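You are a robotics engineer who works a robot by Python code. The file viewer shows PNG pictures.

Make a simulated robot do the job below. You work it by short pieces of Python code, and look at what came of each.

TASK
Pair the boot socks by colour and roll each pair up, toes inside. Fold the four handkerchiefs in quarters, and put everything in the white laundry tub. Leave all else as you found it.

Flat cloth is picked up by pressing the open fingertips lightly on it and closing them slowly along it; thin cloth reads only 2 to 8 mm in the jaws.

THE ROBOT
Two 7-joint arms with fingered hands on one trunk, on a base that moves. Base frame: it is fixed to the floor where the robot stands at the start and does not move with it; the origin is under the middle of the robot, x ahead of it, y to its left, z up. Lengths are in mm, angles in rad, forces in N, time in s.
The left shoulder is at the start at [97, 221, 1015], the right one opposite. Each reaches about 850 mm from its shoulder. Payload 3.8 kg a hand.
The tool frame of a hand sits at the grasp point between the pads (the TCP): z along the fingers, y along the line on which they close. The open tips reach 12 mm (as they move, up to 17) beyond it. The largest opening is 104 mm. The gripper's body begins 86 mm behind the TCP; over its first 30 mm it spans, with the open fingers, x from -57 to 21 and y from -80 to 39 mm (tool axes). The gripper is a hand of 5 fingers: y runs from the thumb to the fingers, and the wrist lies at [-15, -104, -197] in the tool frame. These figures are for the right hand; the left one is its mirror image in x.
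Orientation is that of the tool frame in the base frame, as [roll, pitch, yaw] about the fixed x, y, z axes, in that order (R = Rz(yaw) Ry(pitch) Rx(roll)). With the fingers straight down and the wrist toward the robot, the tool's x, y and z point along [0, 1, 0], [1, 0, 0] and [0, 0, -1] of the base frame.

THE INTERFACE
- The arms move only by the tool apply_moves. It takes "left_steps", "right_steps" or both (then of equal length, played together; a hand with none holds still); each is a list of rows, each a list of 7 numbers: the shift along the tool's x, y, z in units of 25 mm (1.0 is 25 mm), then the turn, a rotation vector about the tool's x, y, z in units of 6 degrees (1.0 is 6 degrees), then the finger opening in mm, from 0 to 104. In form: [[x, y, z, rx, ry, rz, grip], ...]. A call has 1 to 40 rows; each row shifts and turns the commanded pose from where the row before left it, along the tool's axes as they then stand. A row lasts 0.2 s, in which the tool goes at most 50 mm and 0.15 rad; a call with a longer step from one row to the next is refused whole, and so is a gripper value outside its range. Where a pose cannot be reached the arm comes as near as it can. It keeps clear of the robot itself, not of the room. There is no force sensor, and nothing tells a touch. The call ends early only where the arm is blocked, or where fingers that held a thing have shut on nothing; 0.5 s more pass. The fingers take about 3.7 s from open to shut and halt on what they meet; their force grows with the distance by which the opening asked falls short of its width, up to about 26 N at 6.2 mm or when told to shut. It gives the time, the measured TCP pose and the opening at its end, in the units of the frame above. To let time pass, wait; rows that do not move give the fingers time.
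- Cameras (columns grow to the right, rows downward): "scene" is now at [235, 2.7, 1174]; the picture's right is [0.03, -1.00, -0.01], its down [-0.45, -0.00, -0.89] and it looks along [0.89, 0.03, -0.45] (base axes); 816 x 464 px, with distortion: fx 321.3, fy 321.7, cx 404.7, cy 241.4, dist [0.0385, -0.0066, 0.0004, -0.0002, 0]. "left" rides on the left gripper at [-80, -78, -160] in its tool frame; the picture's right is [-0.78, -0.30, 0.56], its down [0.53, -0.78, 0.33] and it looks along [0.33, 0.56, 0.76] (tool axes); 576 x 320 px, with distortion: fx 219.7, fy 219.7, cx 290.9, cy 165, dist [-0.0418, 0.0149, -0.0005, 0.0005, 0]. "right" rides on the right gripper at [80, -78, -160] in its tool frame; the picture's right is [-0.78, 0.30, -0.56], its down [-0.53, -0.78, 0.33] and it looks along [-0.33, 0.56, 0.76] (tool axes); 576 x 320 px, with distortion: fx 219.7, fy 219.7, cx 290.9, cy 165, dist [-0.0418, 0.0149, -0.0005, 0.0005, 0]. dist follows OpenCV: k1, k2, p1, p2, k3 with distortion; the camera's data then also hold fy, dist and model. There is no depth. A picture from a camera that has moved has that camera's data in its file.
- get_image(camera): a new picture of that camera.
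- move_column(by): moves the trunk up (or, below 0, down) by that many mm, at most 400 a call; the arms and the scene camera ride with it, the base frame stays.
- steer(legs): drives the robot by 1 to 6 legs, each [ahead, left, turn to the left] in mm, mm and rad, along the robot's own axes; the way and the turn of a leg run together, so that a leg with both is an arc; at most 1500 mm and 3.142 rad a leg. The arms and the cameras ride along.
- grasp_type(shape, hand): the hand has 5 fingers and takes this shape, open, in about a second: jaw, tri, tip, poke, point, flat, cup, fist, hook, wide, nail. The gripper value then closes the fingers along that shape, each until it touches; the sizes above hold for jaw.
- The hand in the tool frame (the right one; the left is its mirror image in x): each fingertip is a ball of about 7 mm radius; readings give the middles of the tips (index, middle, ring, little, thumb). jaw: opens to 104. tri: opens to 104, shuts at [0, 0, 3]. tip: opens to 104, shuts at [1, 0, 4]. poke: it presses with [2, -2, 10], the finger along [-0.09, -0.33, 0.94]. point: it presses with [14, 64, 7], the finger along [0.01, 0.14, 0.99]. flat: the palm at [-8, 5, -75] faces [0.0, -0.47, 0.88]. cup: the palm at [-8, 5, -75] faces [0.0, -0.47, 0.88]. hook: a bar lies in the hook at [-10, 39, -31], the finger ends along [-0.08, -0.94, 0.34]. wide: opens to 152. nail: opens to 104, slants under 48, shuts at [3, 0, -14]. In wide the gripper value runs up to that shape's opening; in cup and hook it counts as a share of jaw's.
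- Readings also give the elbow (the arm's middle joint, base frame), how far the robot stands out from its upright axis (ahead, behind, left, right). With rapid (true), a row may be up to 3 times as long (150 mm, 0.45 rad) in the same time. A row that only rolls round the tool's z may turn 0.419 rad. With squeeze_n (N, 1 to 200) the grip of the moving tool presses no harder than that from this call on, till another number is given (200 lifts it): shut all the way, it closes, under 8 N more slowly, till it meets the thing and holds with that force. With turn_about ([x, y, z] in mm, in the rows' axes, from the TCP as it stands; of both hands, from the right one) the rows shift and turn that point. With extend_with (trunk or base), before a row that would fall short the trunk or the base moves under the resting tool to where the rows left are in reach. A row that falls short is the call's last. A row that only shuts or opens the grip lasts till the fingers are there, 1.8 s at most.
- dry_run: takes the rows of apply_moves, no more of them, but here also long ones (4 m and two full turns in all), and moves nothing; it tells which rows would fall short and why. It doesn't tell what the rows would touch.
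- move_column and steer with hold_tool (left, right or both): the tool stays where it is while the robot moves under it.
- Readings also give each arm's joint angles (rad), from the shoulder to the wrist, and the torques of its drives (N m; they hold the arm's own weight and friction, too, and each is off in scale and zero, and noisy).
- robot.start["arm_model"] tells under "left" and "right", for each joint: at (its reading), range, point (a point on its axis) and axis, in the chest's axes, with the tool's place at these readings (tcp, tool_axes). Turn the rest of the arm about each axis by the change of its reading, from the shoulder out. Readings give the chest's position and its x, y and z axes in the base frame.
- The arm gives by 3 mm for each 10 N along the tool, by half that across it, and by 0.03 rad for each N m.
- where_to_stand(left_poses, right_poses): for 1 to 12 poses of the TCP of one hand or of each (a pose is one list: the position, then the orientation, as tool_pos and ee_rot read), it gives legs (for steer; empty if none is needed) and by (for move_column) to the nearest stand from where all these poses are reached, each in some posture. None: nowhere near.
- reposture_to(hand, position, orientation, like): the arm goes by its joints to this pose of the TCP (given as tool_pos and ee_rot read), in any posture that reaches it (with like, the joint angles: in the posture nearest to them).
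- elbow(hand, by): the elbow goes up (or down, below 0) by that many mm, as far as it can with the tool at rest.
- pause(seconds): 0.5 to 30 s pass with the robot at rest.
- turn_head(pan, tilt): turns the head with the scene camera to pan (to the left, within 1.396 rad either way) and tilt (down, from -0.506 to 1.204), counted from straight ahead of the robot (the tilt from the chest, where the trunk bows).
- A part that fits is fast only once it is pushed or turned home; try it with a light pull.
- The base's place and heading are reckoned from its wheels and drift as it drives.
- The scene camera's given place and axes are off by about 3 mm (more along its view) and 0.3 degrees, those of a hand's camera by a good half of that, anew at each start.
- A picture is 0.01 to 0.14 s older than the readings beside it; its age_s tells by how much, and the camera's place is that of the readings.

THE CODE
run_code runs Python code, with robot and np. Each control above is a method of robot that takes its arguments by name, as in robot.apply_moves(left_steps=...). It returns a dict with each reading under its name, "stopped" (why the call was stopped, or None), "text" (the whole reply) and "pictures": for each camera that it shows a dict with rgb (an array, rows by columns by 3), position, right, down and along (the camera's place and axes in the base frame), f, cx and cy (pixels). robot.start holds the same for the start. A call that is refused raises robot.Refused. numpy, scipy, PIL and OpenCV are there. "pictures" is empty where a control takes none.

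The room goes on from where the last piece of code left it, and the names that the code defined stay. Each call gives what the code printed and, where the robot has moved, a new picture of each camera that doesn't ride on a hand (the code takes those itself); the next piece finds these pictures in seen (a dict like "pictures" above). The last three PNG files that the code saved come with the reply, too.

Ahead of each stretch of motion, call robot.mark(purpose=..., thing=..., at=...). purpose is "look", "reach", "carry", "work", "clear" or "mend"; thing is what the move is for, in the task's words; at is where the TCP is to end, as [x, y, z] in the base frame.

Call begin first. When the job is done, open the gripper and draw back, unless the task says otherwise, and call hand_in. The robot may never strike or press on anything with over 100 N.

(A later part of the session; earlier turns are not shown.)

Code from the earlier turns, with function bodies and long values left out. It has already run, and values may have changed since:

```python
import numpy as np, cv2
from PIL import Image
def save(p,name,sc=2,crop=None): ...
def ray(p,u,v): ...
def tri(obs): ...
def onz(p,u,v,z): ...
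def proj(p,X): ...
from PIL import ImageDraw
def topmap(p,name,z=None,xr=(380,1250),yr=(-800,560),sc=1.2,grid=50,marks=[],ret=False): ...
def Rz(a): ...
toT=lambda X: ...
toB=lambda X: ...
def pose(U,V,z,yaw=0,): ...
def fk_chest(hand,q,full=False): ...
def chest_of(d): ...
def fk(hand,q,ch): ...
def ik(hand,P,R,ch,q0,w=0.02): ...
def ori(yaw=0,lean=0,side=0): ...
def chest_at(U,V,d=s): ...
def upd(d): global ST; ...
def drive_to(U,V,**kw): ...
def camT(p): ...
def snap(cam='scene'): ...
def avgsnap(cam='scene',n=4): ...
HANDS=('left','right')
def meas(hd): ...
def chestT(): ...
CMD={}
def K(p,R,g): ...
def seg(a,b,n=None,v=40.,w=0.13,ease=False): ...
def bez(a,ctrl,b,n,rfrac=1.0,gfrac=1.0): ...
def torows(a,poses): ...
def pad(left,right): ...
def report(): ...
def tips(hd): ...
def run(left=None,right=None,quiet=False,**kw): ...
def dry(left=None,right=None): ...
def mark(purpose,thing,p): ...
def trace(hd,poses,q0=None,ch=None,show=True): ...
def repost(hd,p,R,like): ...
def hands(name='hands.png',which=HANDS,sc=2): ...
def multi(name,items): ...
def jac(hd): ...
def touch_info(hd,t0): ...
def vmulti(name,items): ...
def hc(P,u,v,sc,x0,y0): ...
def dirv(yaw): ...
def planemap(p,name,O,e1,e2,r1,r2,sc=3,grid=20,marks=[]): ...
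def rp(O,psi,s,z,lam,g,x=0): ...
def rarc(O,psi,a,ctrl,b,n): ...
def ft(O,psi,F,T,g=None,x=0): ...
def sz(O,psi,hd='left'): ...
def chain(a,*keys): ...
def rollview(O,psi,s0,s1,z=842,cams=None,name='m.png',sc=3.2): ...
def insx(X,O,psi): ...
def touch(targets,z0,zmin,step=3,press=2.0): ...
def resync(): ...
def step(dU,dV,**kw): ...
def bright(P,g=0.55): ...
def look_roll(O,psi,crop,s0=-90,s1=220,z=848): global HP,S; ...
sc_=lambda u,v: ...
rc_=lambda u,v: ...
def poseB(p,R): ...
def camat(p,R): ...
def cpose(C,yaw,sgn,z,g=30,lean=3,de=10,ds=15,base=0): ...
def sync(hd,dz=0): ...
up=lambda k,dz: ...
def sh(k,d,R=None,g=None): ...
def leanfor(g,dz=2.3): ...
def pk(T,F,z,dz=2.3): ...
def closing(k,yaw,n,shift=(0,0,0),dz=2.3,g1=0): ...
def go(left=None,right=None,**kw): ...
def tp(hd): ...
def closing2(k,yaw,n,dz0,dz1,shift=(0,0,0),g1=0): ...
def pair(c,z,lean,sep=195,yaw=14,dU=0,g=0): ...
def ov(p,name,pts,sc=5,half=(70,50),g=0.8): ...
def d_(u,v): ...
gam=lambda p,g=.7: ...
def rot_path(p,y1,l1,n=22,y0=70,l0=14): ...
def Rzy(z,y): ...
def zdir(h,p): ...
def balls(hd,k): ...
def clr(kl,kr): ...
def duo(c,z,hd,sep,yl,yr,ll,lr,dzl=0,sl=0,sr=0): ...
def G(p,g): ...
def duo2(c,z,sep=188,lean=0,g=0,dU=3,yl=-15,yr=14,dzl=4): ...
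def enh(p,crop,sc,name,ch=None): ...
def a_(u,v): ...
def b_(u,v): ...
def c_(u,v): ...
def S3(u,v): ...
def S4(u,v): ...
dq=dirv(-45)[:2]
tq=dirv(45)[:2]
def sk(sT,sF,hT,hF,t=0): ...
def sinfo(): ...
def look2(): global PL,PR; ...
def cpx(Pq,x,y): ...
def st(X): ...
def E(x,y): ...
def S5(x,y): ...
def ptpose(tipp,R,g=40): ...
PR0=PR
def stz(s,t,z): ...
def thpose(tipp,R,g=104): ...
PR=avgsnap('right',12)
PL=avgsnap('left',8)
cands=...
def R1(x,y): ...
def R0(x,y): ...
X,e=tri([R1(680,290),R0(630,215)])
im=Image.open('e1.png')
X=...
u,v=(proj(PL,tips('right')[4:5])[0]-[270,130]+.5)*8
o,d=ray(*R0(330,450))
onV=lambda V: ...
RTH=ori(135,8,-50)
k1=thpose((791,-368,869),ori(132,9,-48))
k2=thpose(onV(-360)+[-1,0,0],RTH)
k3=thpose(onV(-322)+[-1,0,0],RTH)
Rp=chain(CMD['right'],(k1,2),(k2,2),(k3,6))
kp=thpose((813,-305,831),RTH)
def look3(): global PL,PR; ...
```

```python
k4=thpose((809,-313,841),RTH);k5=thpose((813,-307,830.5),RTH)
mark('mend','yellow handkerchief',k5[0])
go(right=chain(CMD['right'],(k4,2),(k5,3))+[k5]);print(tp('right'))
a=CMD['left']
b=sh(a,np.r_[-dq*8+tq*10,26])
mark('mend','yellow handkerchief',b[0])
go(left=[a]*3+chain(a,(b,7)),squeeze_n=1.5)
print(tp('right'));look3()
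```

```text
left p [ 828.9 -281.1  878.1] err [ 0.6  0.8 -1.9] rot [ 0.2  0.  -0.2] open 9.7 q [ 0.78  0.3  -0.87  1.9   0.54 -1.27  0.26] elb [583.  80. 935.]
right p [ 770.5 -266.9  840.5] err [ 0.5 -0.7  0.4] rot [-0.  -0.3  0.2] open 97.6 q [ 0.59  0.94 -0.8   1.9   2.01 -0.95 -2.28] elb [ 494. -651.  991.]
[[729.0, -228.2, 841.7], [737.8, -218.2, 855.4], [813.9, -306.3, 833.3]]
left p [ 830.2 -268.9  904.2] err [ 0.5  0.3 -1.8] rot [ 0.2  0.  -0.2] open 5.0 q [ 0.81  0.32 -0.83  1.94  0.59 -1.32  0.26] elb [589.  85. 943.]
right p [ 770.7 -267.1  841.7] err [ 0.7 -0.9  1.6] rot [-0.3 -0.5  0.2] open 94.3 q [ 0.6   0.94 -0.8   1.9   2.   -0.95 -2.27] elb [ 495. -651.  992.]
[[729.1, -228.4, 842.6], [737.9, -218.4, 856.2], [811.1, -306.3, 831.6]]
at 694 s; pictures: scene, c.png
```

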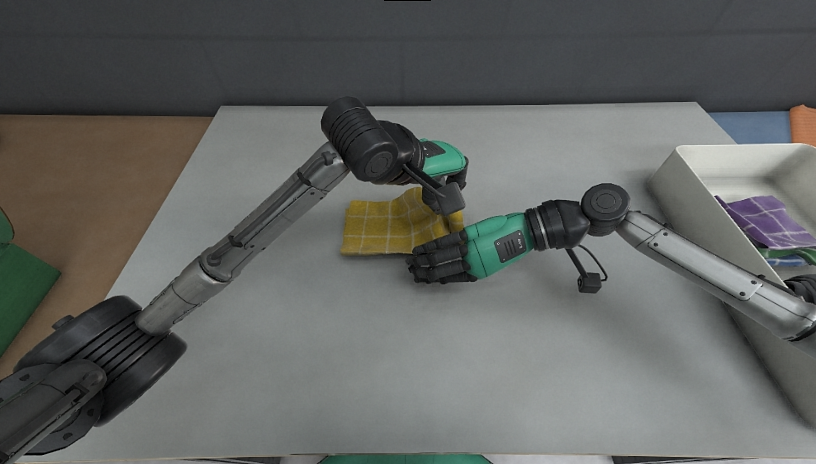

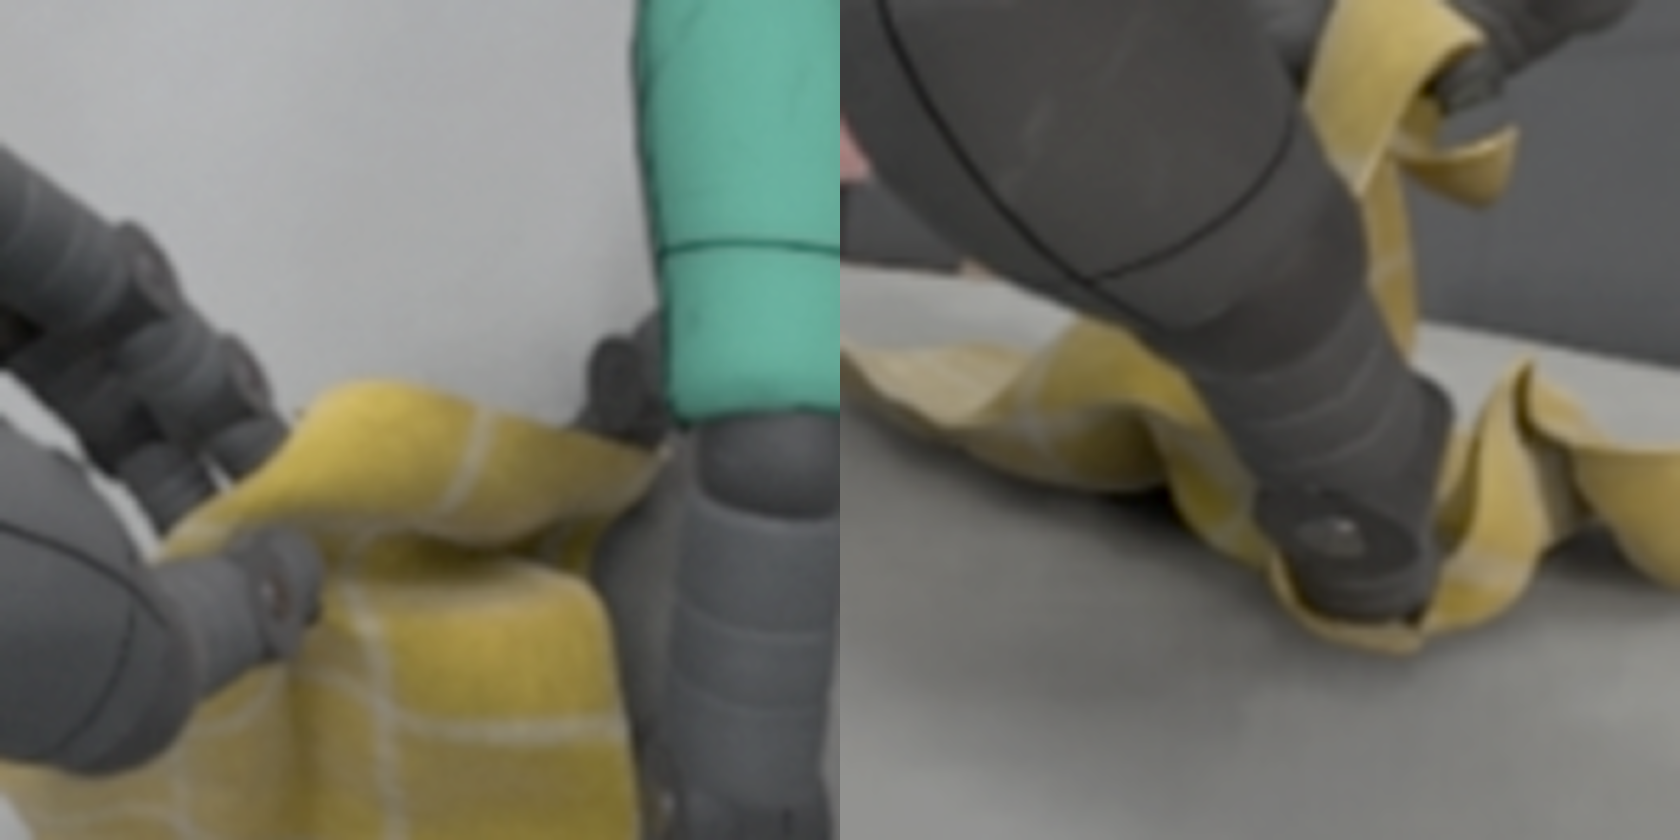

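```python
f=lambda im:(255*(im/255.)**.7).astype(np.uint8)
Image.fromarray(cv2.resize(f(np.rot90(PR['rgb'][150:320,200:370])),None,fx=6,fy=6,interpolation=cv2.INTER_CUBIC)).save('e1.png')
S=avgsnap('scene',8);save(S,'s.png',5,(330,150,530,290))
Image.fromarray(cv2.resize(f(PL['rgb']),None,fx=2,fy=2,interpolation=cv2.INTER_CUBIC)).save('e2.png')
```

```text
at 696 s; pictures: e1.png, s.png, e2.png
```

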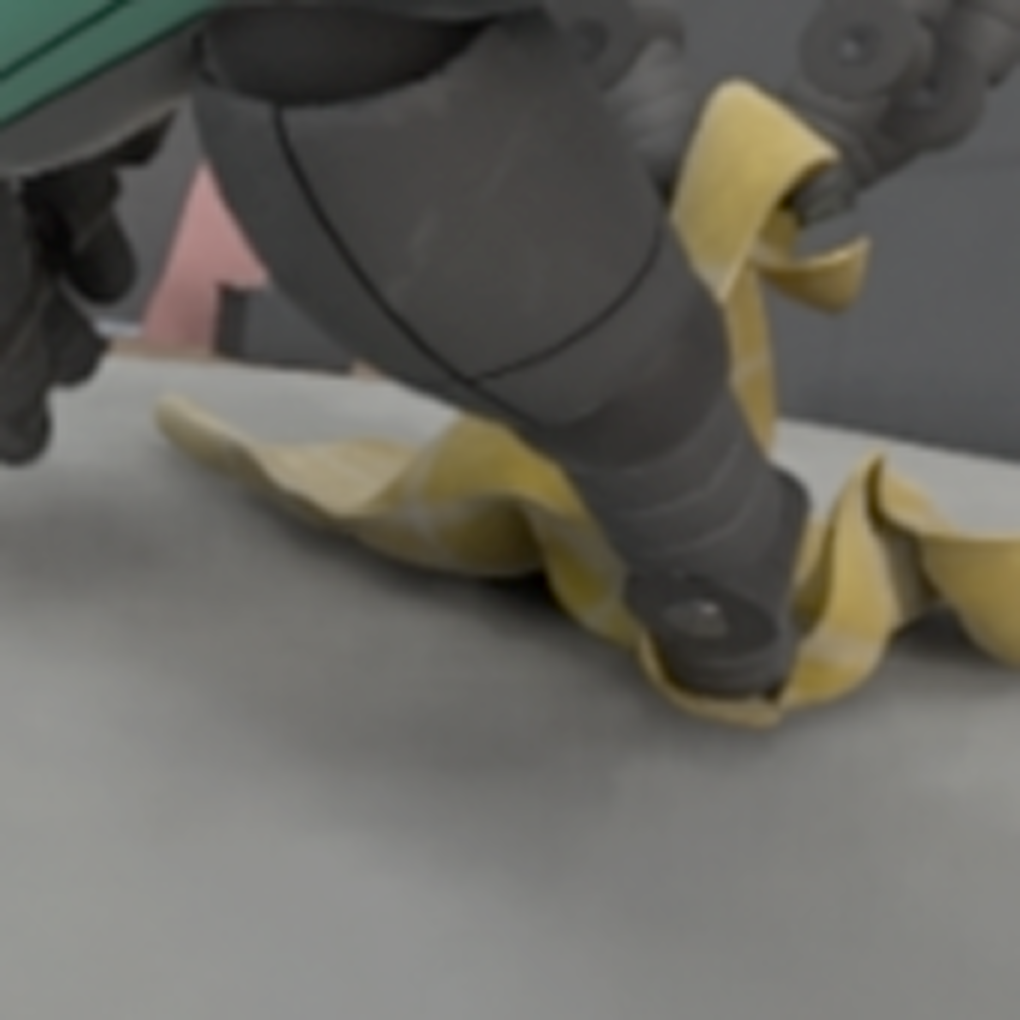

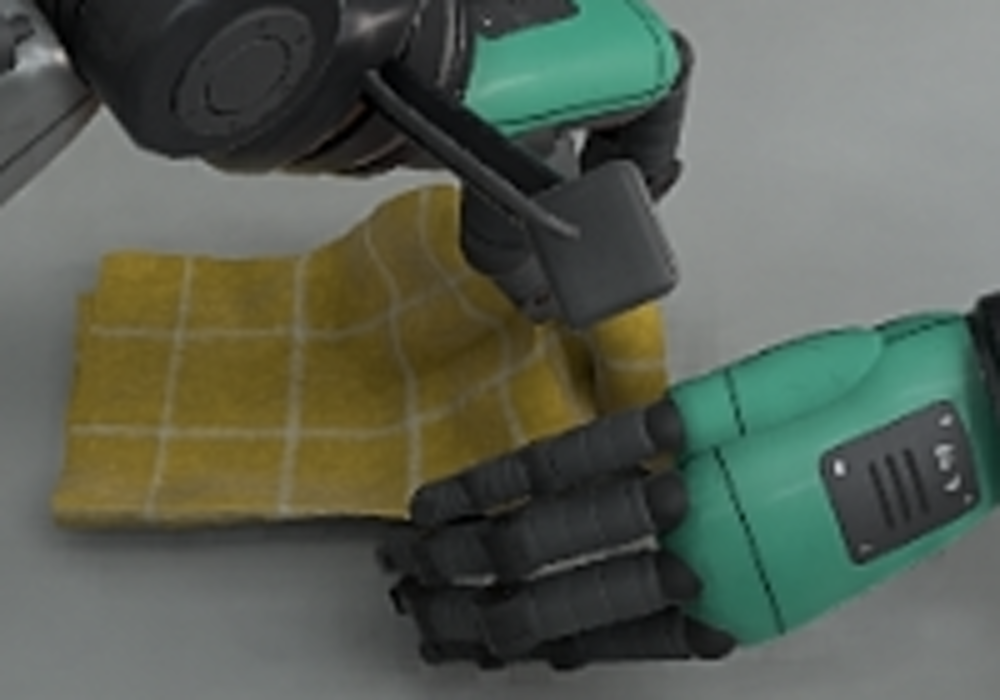

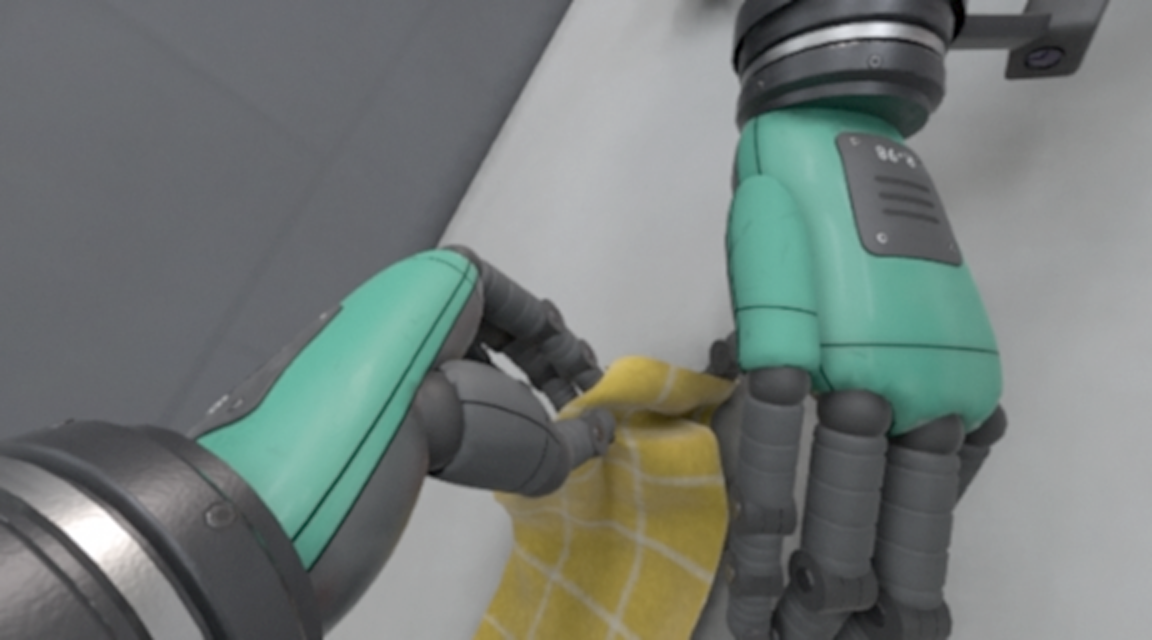

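```python
a=CMD['left'];b=K((826,-290,893),a[1],0)
k6=thpose((798,-333,831.5),RTH);k7=thpose((797,-338,840),RTH);k8=thpose((800,-372,866),ori(128,10,-42))
k9=K((850,-430,905),ori(92,16,-10),70)
Lp=chain(a,(b,5));Rp=chain(CMD['right'],(k6,5),(k7,2),(k8,3),(k9,6))
Lp+=[Lp[-1]]*(len(Rp)-len(Lp))
print([round(clr(x,y)[0]) for x,y in zip(Lp,Rp)])
mark('mend','yellow handkerchief',k9[0])
go(left=Lp,right=Rp,squeeze_n=200)
P=hands('h.png',HANDS,2)
S=avgsnap('scene',8);save(S,'s.png',5,(330,150,530,290))
```

```text
[53, 54, 56, 58, 60, 61, 60, 53, 48, 44, 33, 27, 28, 36, 49, 66]
left p [ 827.2 -289.5  890.8] err [ 1.2  0.5 -2.2] rot [ 0.2  0.  -0.2] open 3.6 q [ 0.8   0.27 -0.87  1.9   0.54 -1.31  0.28] elb [590.  71. 938.]
right p [ 850.6 -429.7  905.9] err [0.6 0.3 0.9] rot [-0.1 -0.1  0.1] open 67.0 q [ 0.94  1.08 -0.8   1.59  2.09 -1.21 -1.42] elb [ 520. -675. 1056.]
at 700 s; pictures: scene, h.png, s.png
```

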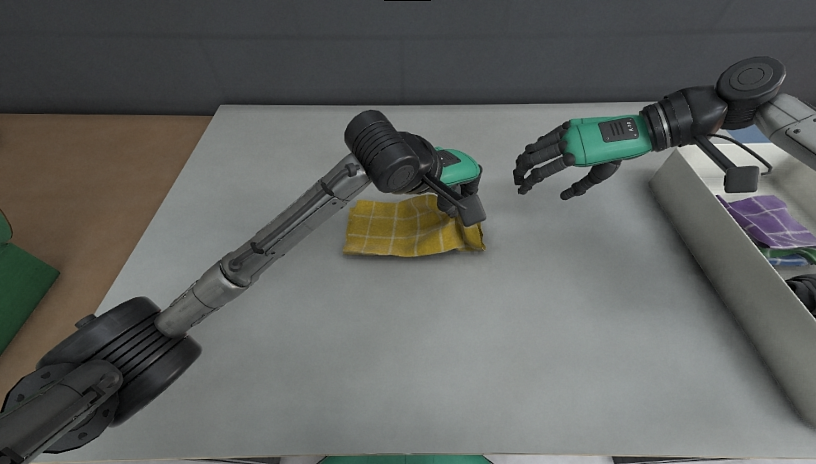

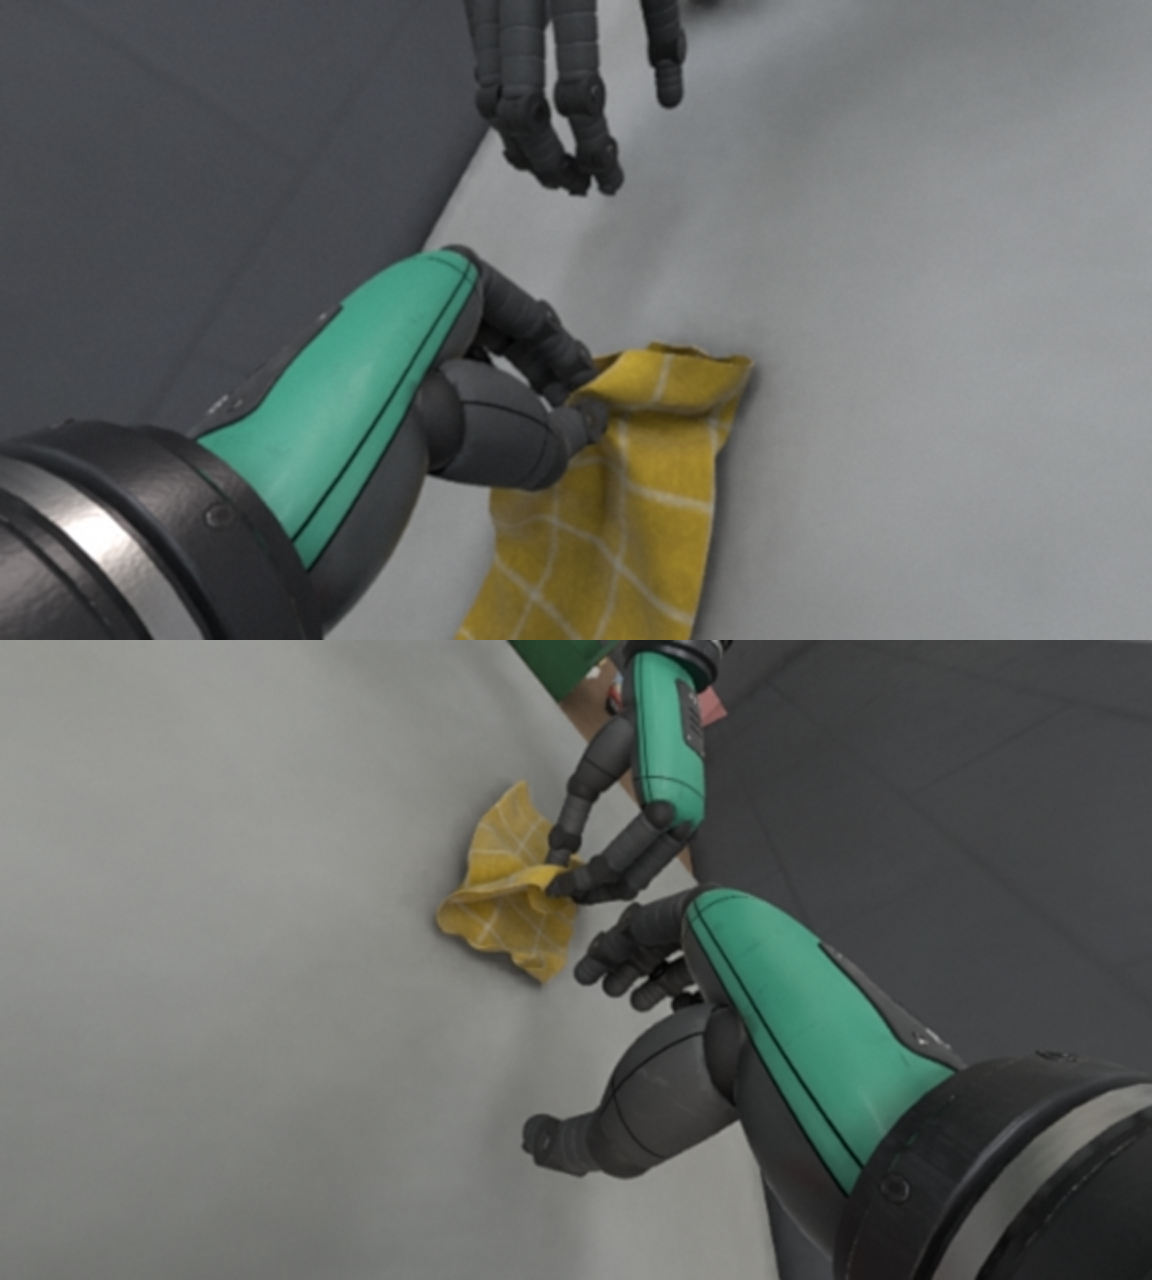

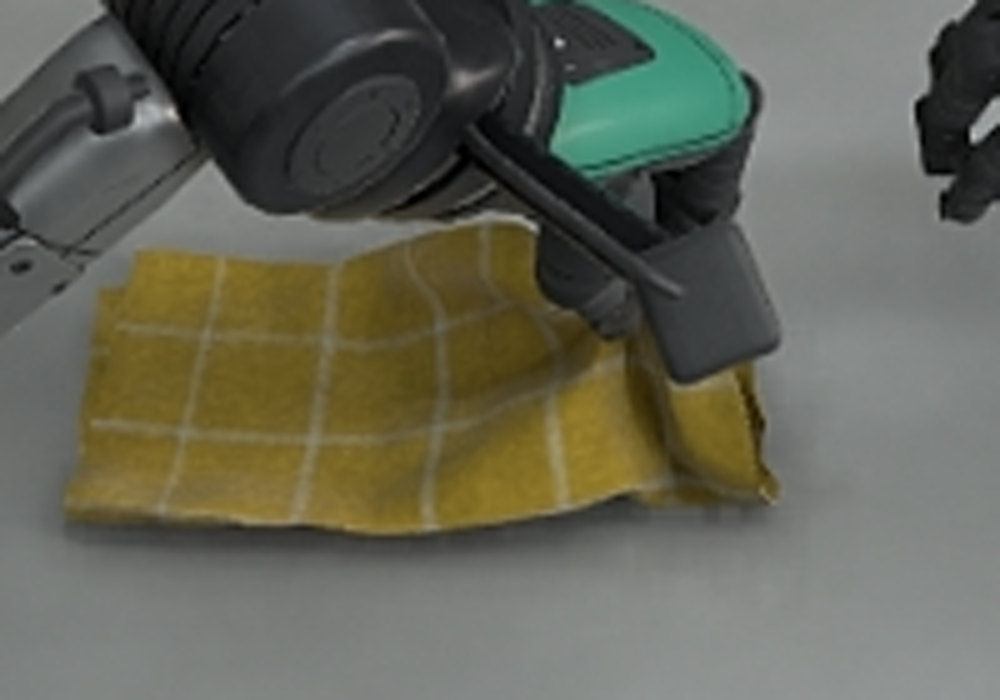

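```python
PR=avgsnap('right',12);PL=avgsnap('left',8)
enh(PR,(205,90,315,185),11,'e1.png')
topmap(PR,'t.png',z=829,xr=(750,930),yr=(-380,-200),sc=5,grid=10)
topmap(S,'t2.png',z=833,xr=(740,940),yr=(-380,-80),sc=3.5,grid=20)
```

```text
at 700 s; pictures: e1.png, t.png, t2.png
```

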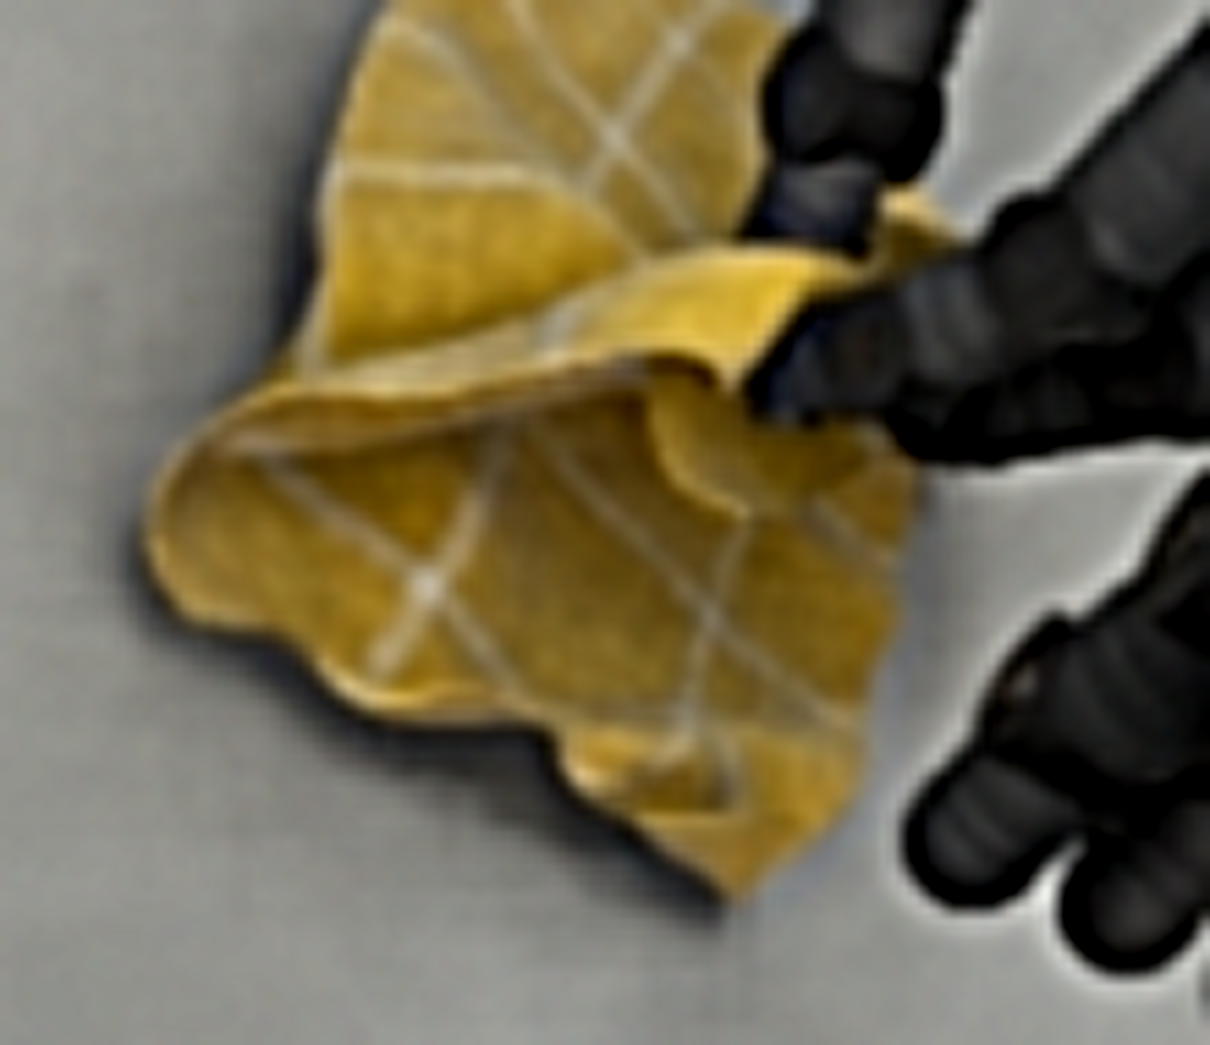

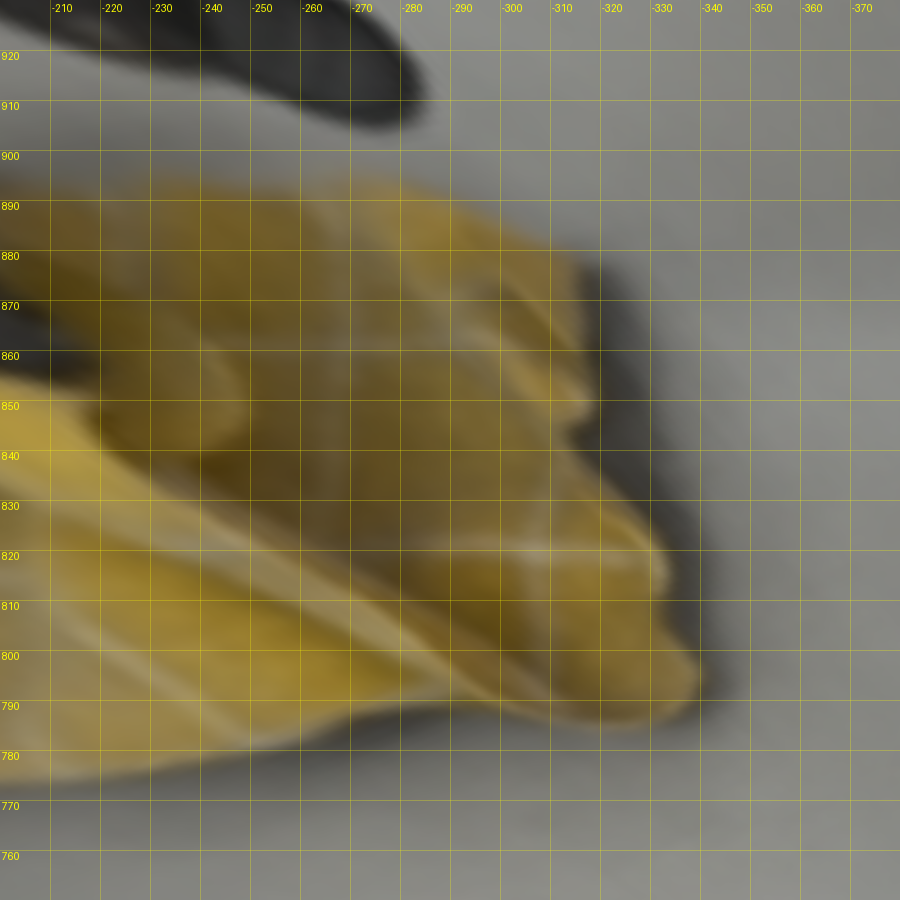

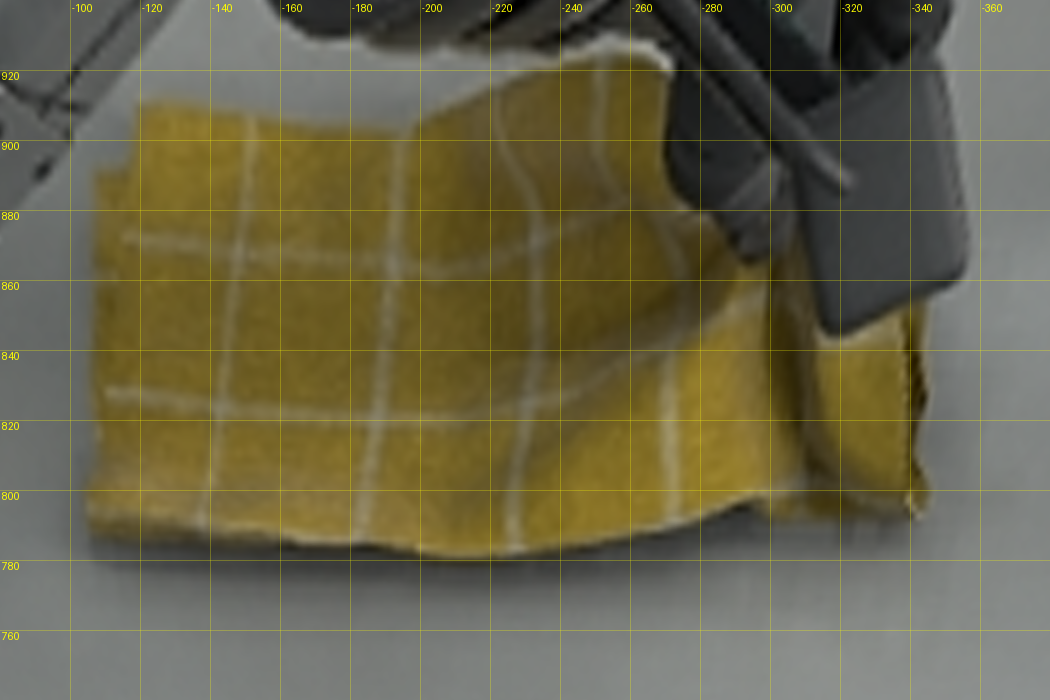

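```python
a=CMD['left']
k1=K((846,-297,874),ori(-45,6),0);k2=K((857,-302,850),ori(-45,4),0)
Lp=chain(a,(k1,3),(k2,4))
mark('mend','yellow handkerchief',k2[0])
go(left=Lp)
P=hands('h.png',HANDS,2);PR=P['right']
enh(PR,(205,90,315,185),9,'e1.png')
```

```text
left p [ 858.5 -301.8  848.2] err [ 1.5  0.2 -1.8] rot [-0.2 -0.2 -0.3] open 3.6 q [ 0.84  0.2  -0.9   1.66  0.55 -1.23  0.21] elb [599.  47. 942.]
right p [ 850.2 -429.7  905.8] err [0.2 0.3 0.8] rot [-0.2 -0.3  0.1] open 70.2 q [ 0.93  1.08 -0.8   1.59  2.09 -1.21 -1.42] elb [ 519. -675. 1057.]
at 702 s; pictures: scene, h.png, e1.png
```

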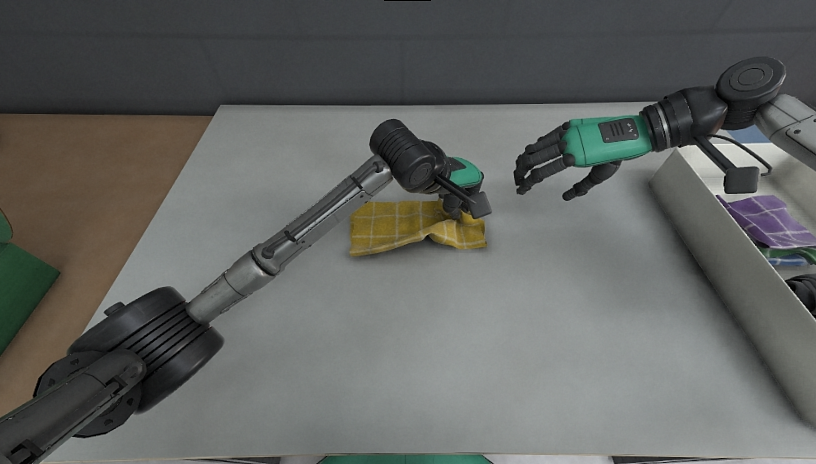

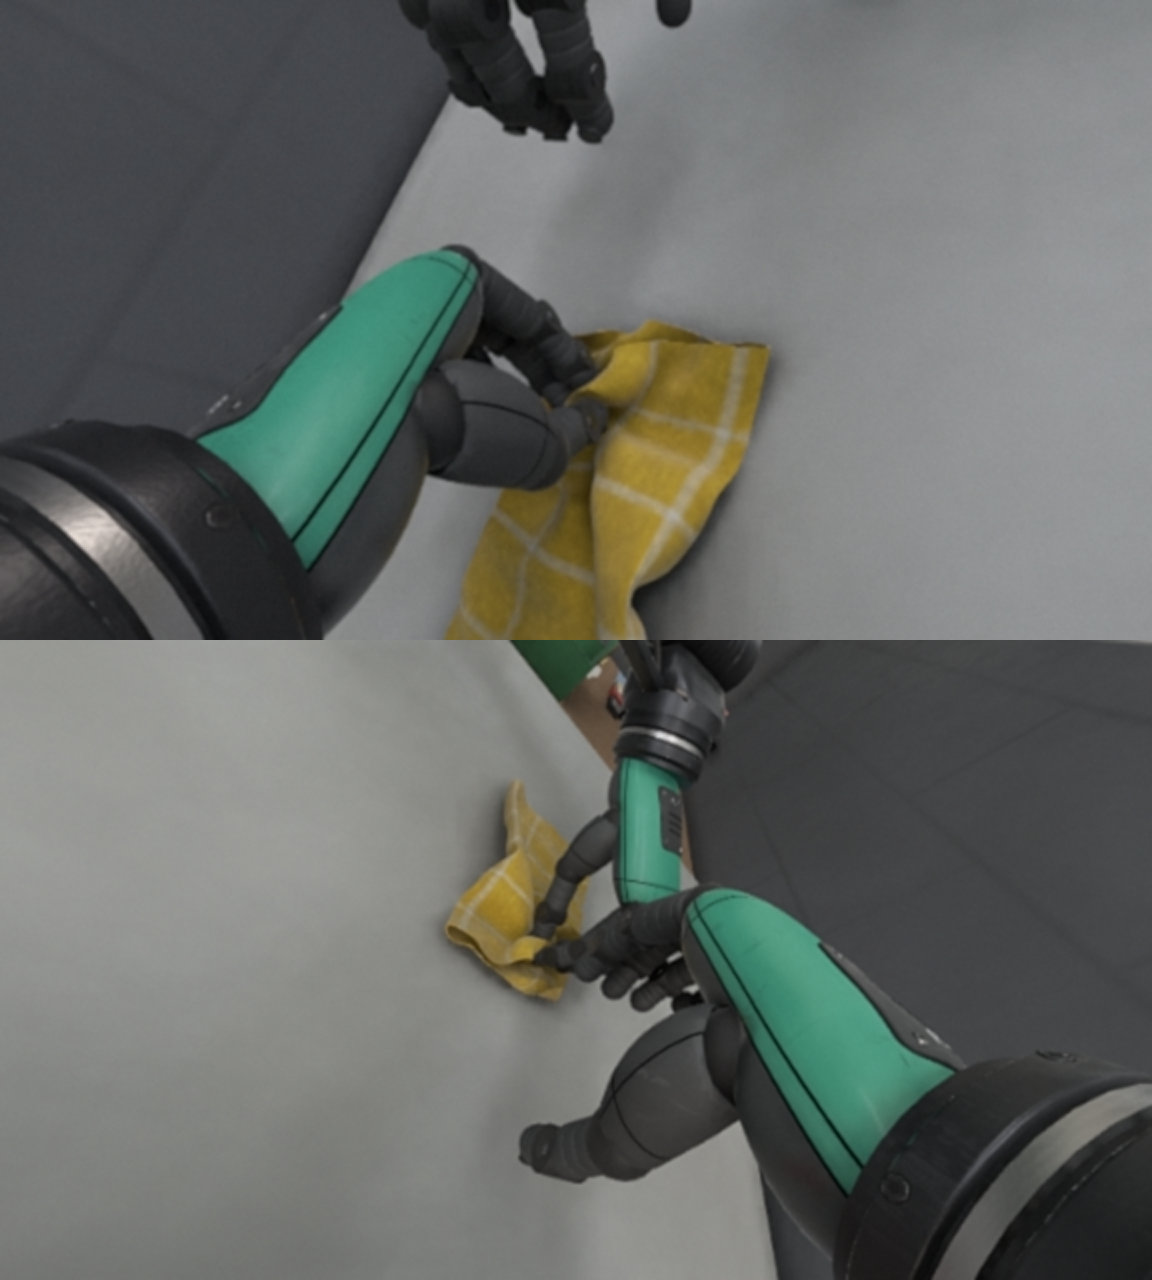

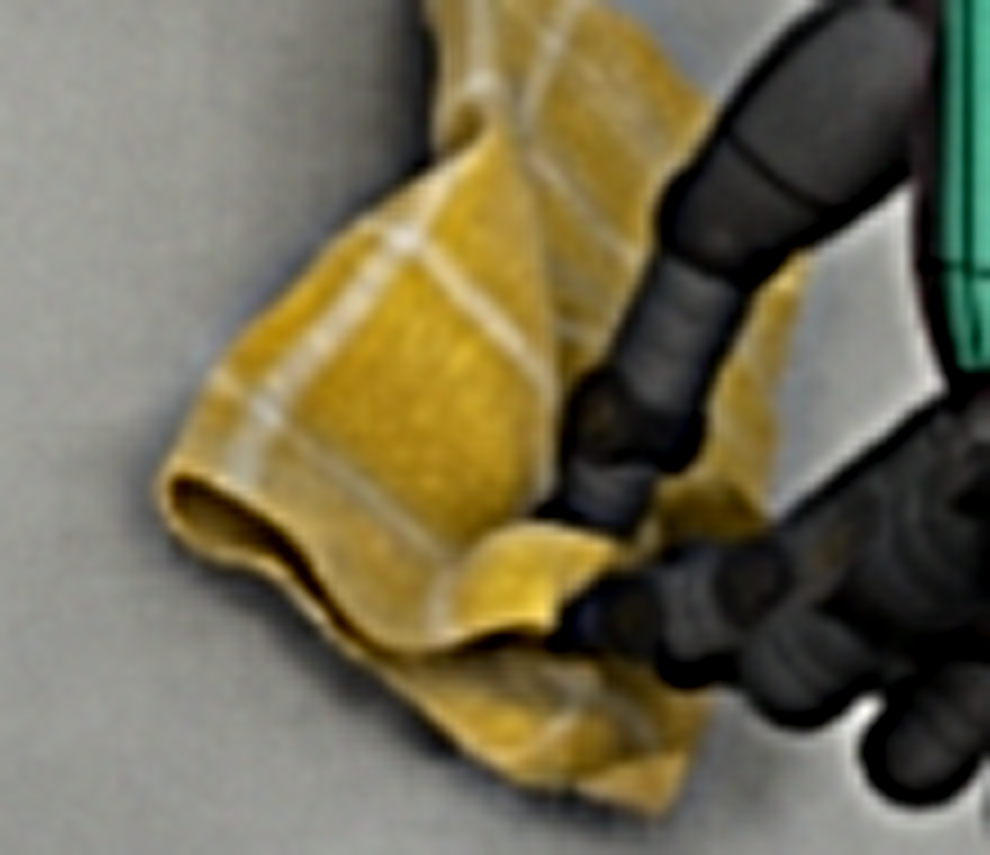

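```python
a=CMD['left']
k1=K((843,-294,872),ori(-45,10),0)
mark('mend','yellow handkerchief',k1[0])
go(left=chain(a,(K((852,-300,864),ori(-45,7),0),2),(k1,2)))
P=hands('h.png',HANDS,2);PR=avgsnap('right',10)
enh(PR,(205,90,315,185),10,'e1.png')
```

```text
left p [ 843.6 -293.8  870. ] err [ 0.6  0.2 -2. ] rot [ 0.2 -0.  -0.3] open 3.6 q [ 0.78  0.27 -0.87  1.83  0.52 -1.2   0.24] elb [584.  70. 933.]
right p [ 850.1 -429.6  905.8] err [0.1 0.4 0.8] rot [-0.2 -0.3  0.1] open 70.2 q [ 0.93  1.08 -0.8   1.59  2.09 -1.21 -1.42] elb [ 519. -676. 1056.]
at 703 s; pictures: scene, h.png, e1.png
```

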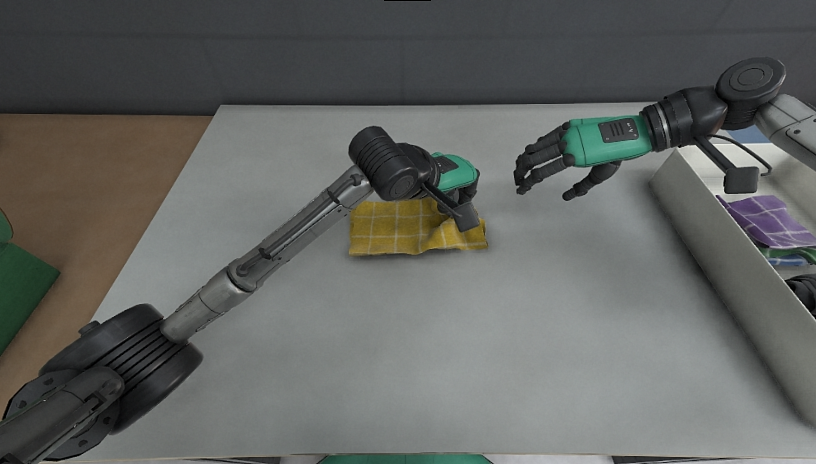

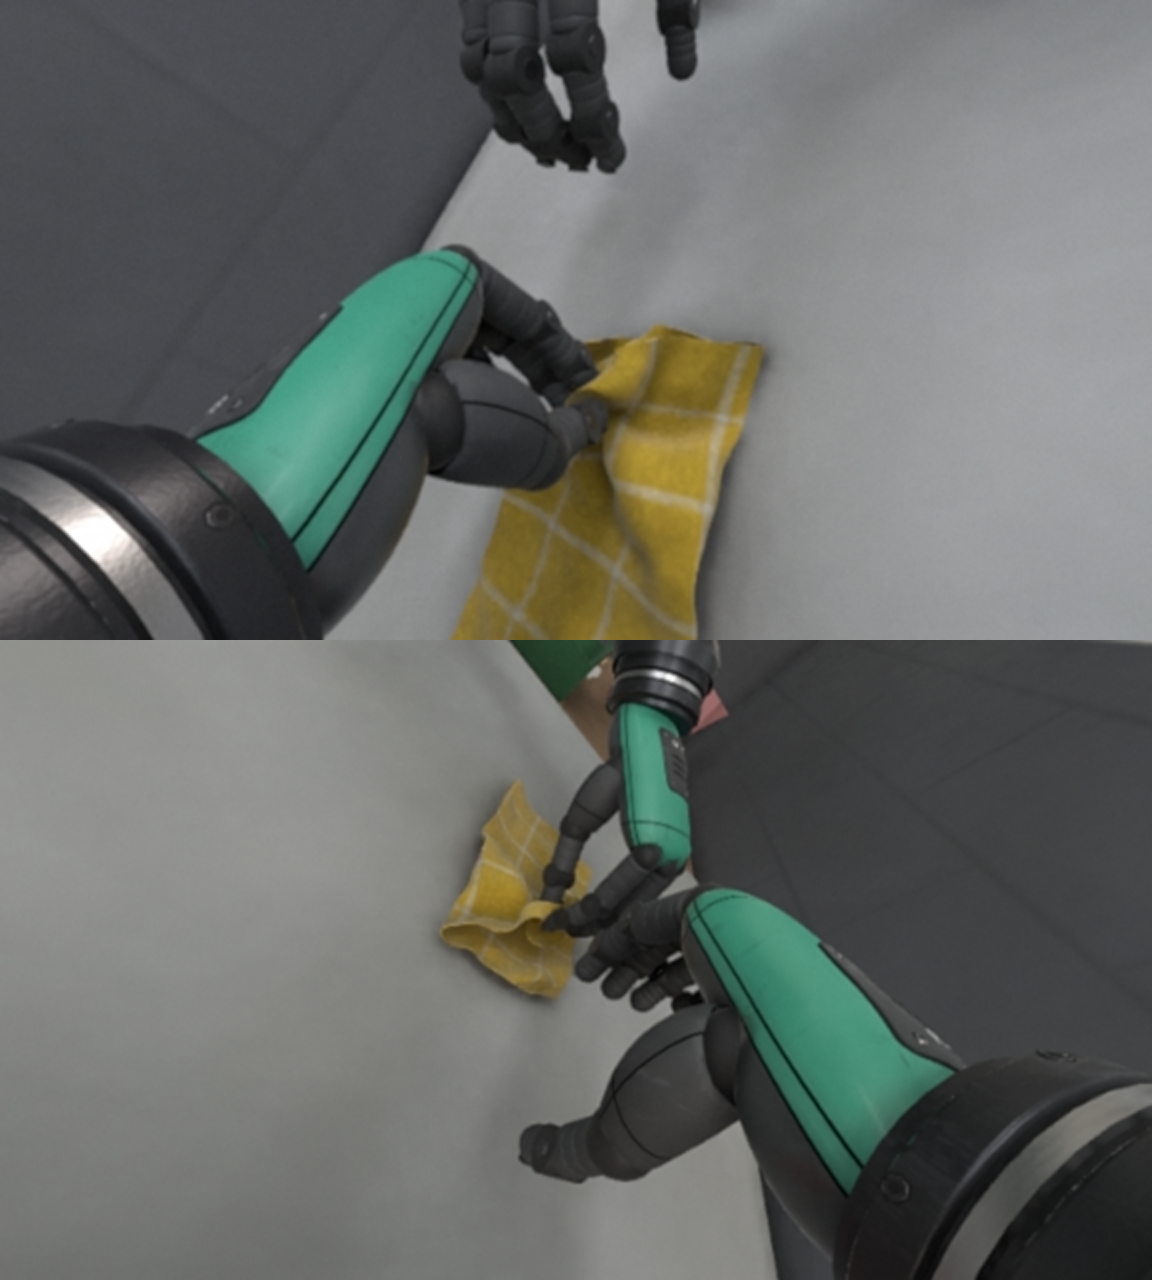

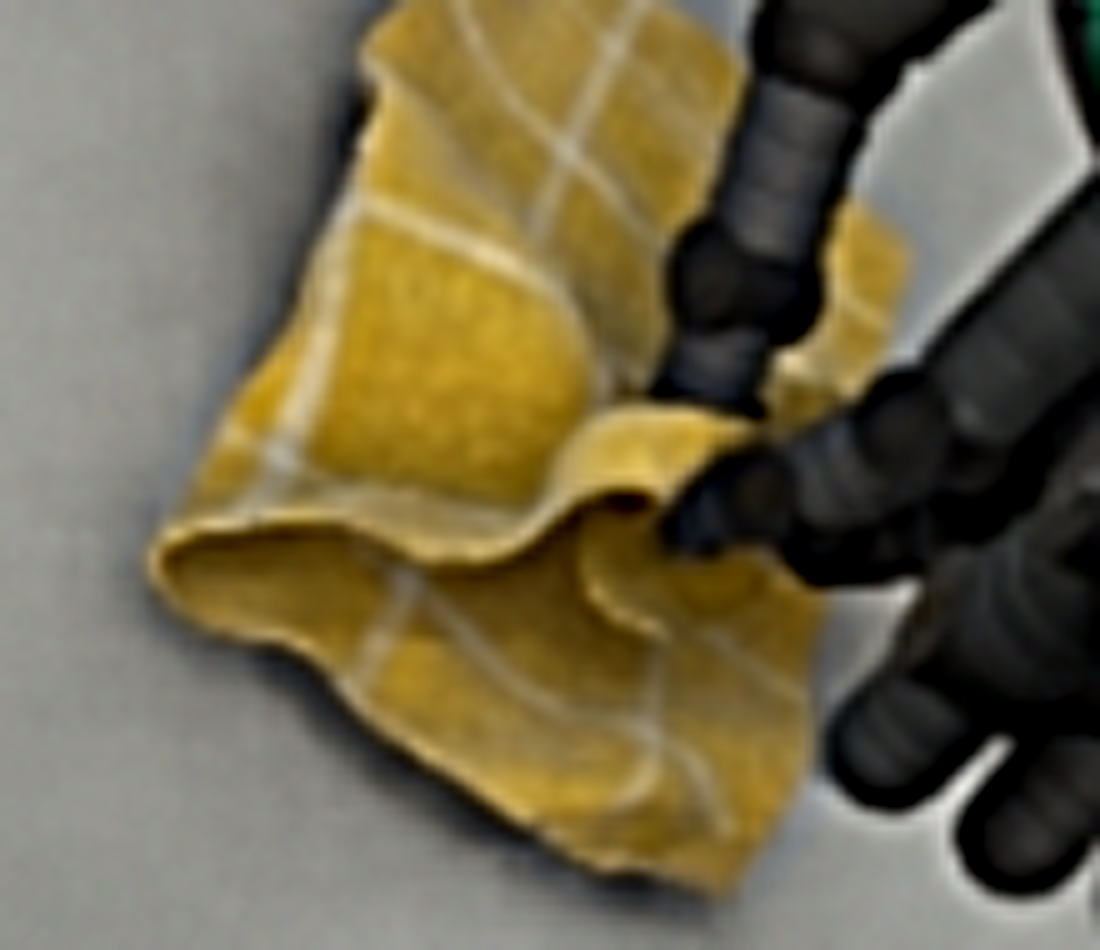

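```python
a=CMD['left']
k1=K((838,-291,847),ori(-45,3),0)
Lp=chain(a,(k1,4))
for i in range(1,10):
    g=i*6.5;Lp.append(K(np.r_[k1[0][:2]+dq*(g/2-i*0.6),846.5],ori(-45,0),g))
e=Lp[-1]
Lp+=[e]
k2=K((852,-275,905),ori(-42,0),58)
Lp+=chain(e,(sh(e,(1,-1,14)),2),(k2,3))
mark('mend','yellow handkerchief',e[0])
go(left=Lp)
P=hands('h.png',HANDS,2);PR=avgsnap('right',10)
enh(PR,(205,60,315,195),8,'e1.png')
S=avgsnap('scene',8);save(S,'s.png',5,(330,150,530,290))
```

```text
left p [ 852.8 -273.7  903.2] err [ 0.8  1.3 -1.8] rot [-0.3 -0.2 -0.4] open 56.9 q [ 0.93  0.22 -0.84  1.76  0.62 -1.44  0.27] elb [617.  56. 961.]
right p [ 850.1 -429.5  905.8] err [0.1 0.5 0.8] rot [-0.2 -0.3  0.1] open 70.2 q [ 0.93  1.08 -0.8   1.6   2.09 -1.21 -1.42] elb [ 519. -676. 1056.]
at 707 s; pictures: scene, h.png, e1.png, s.png
```

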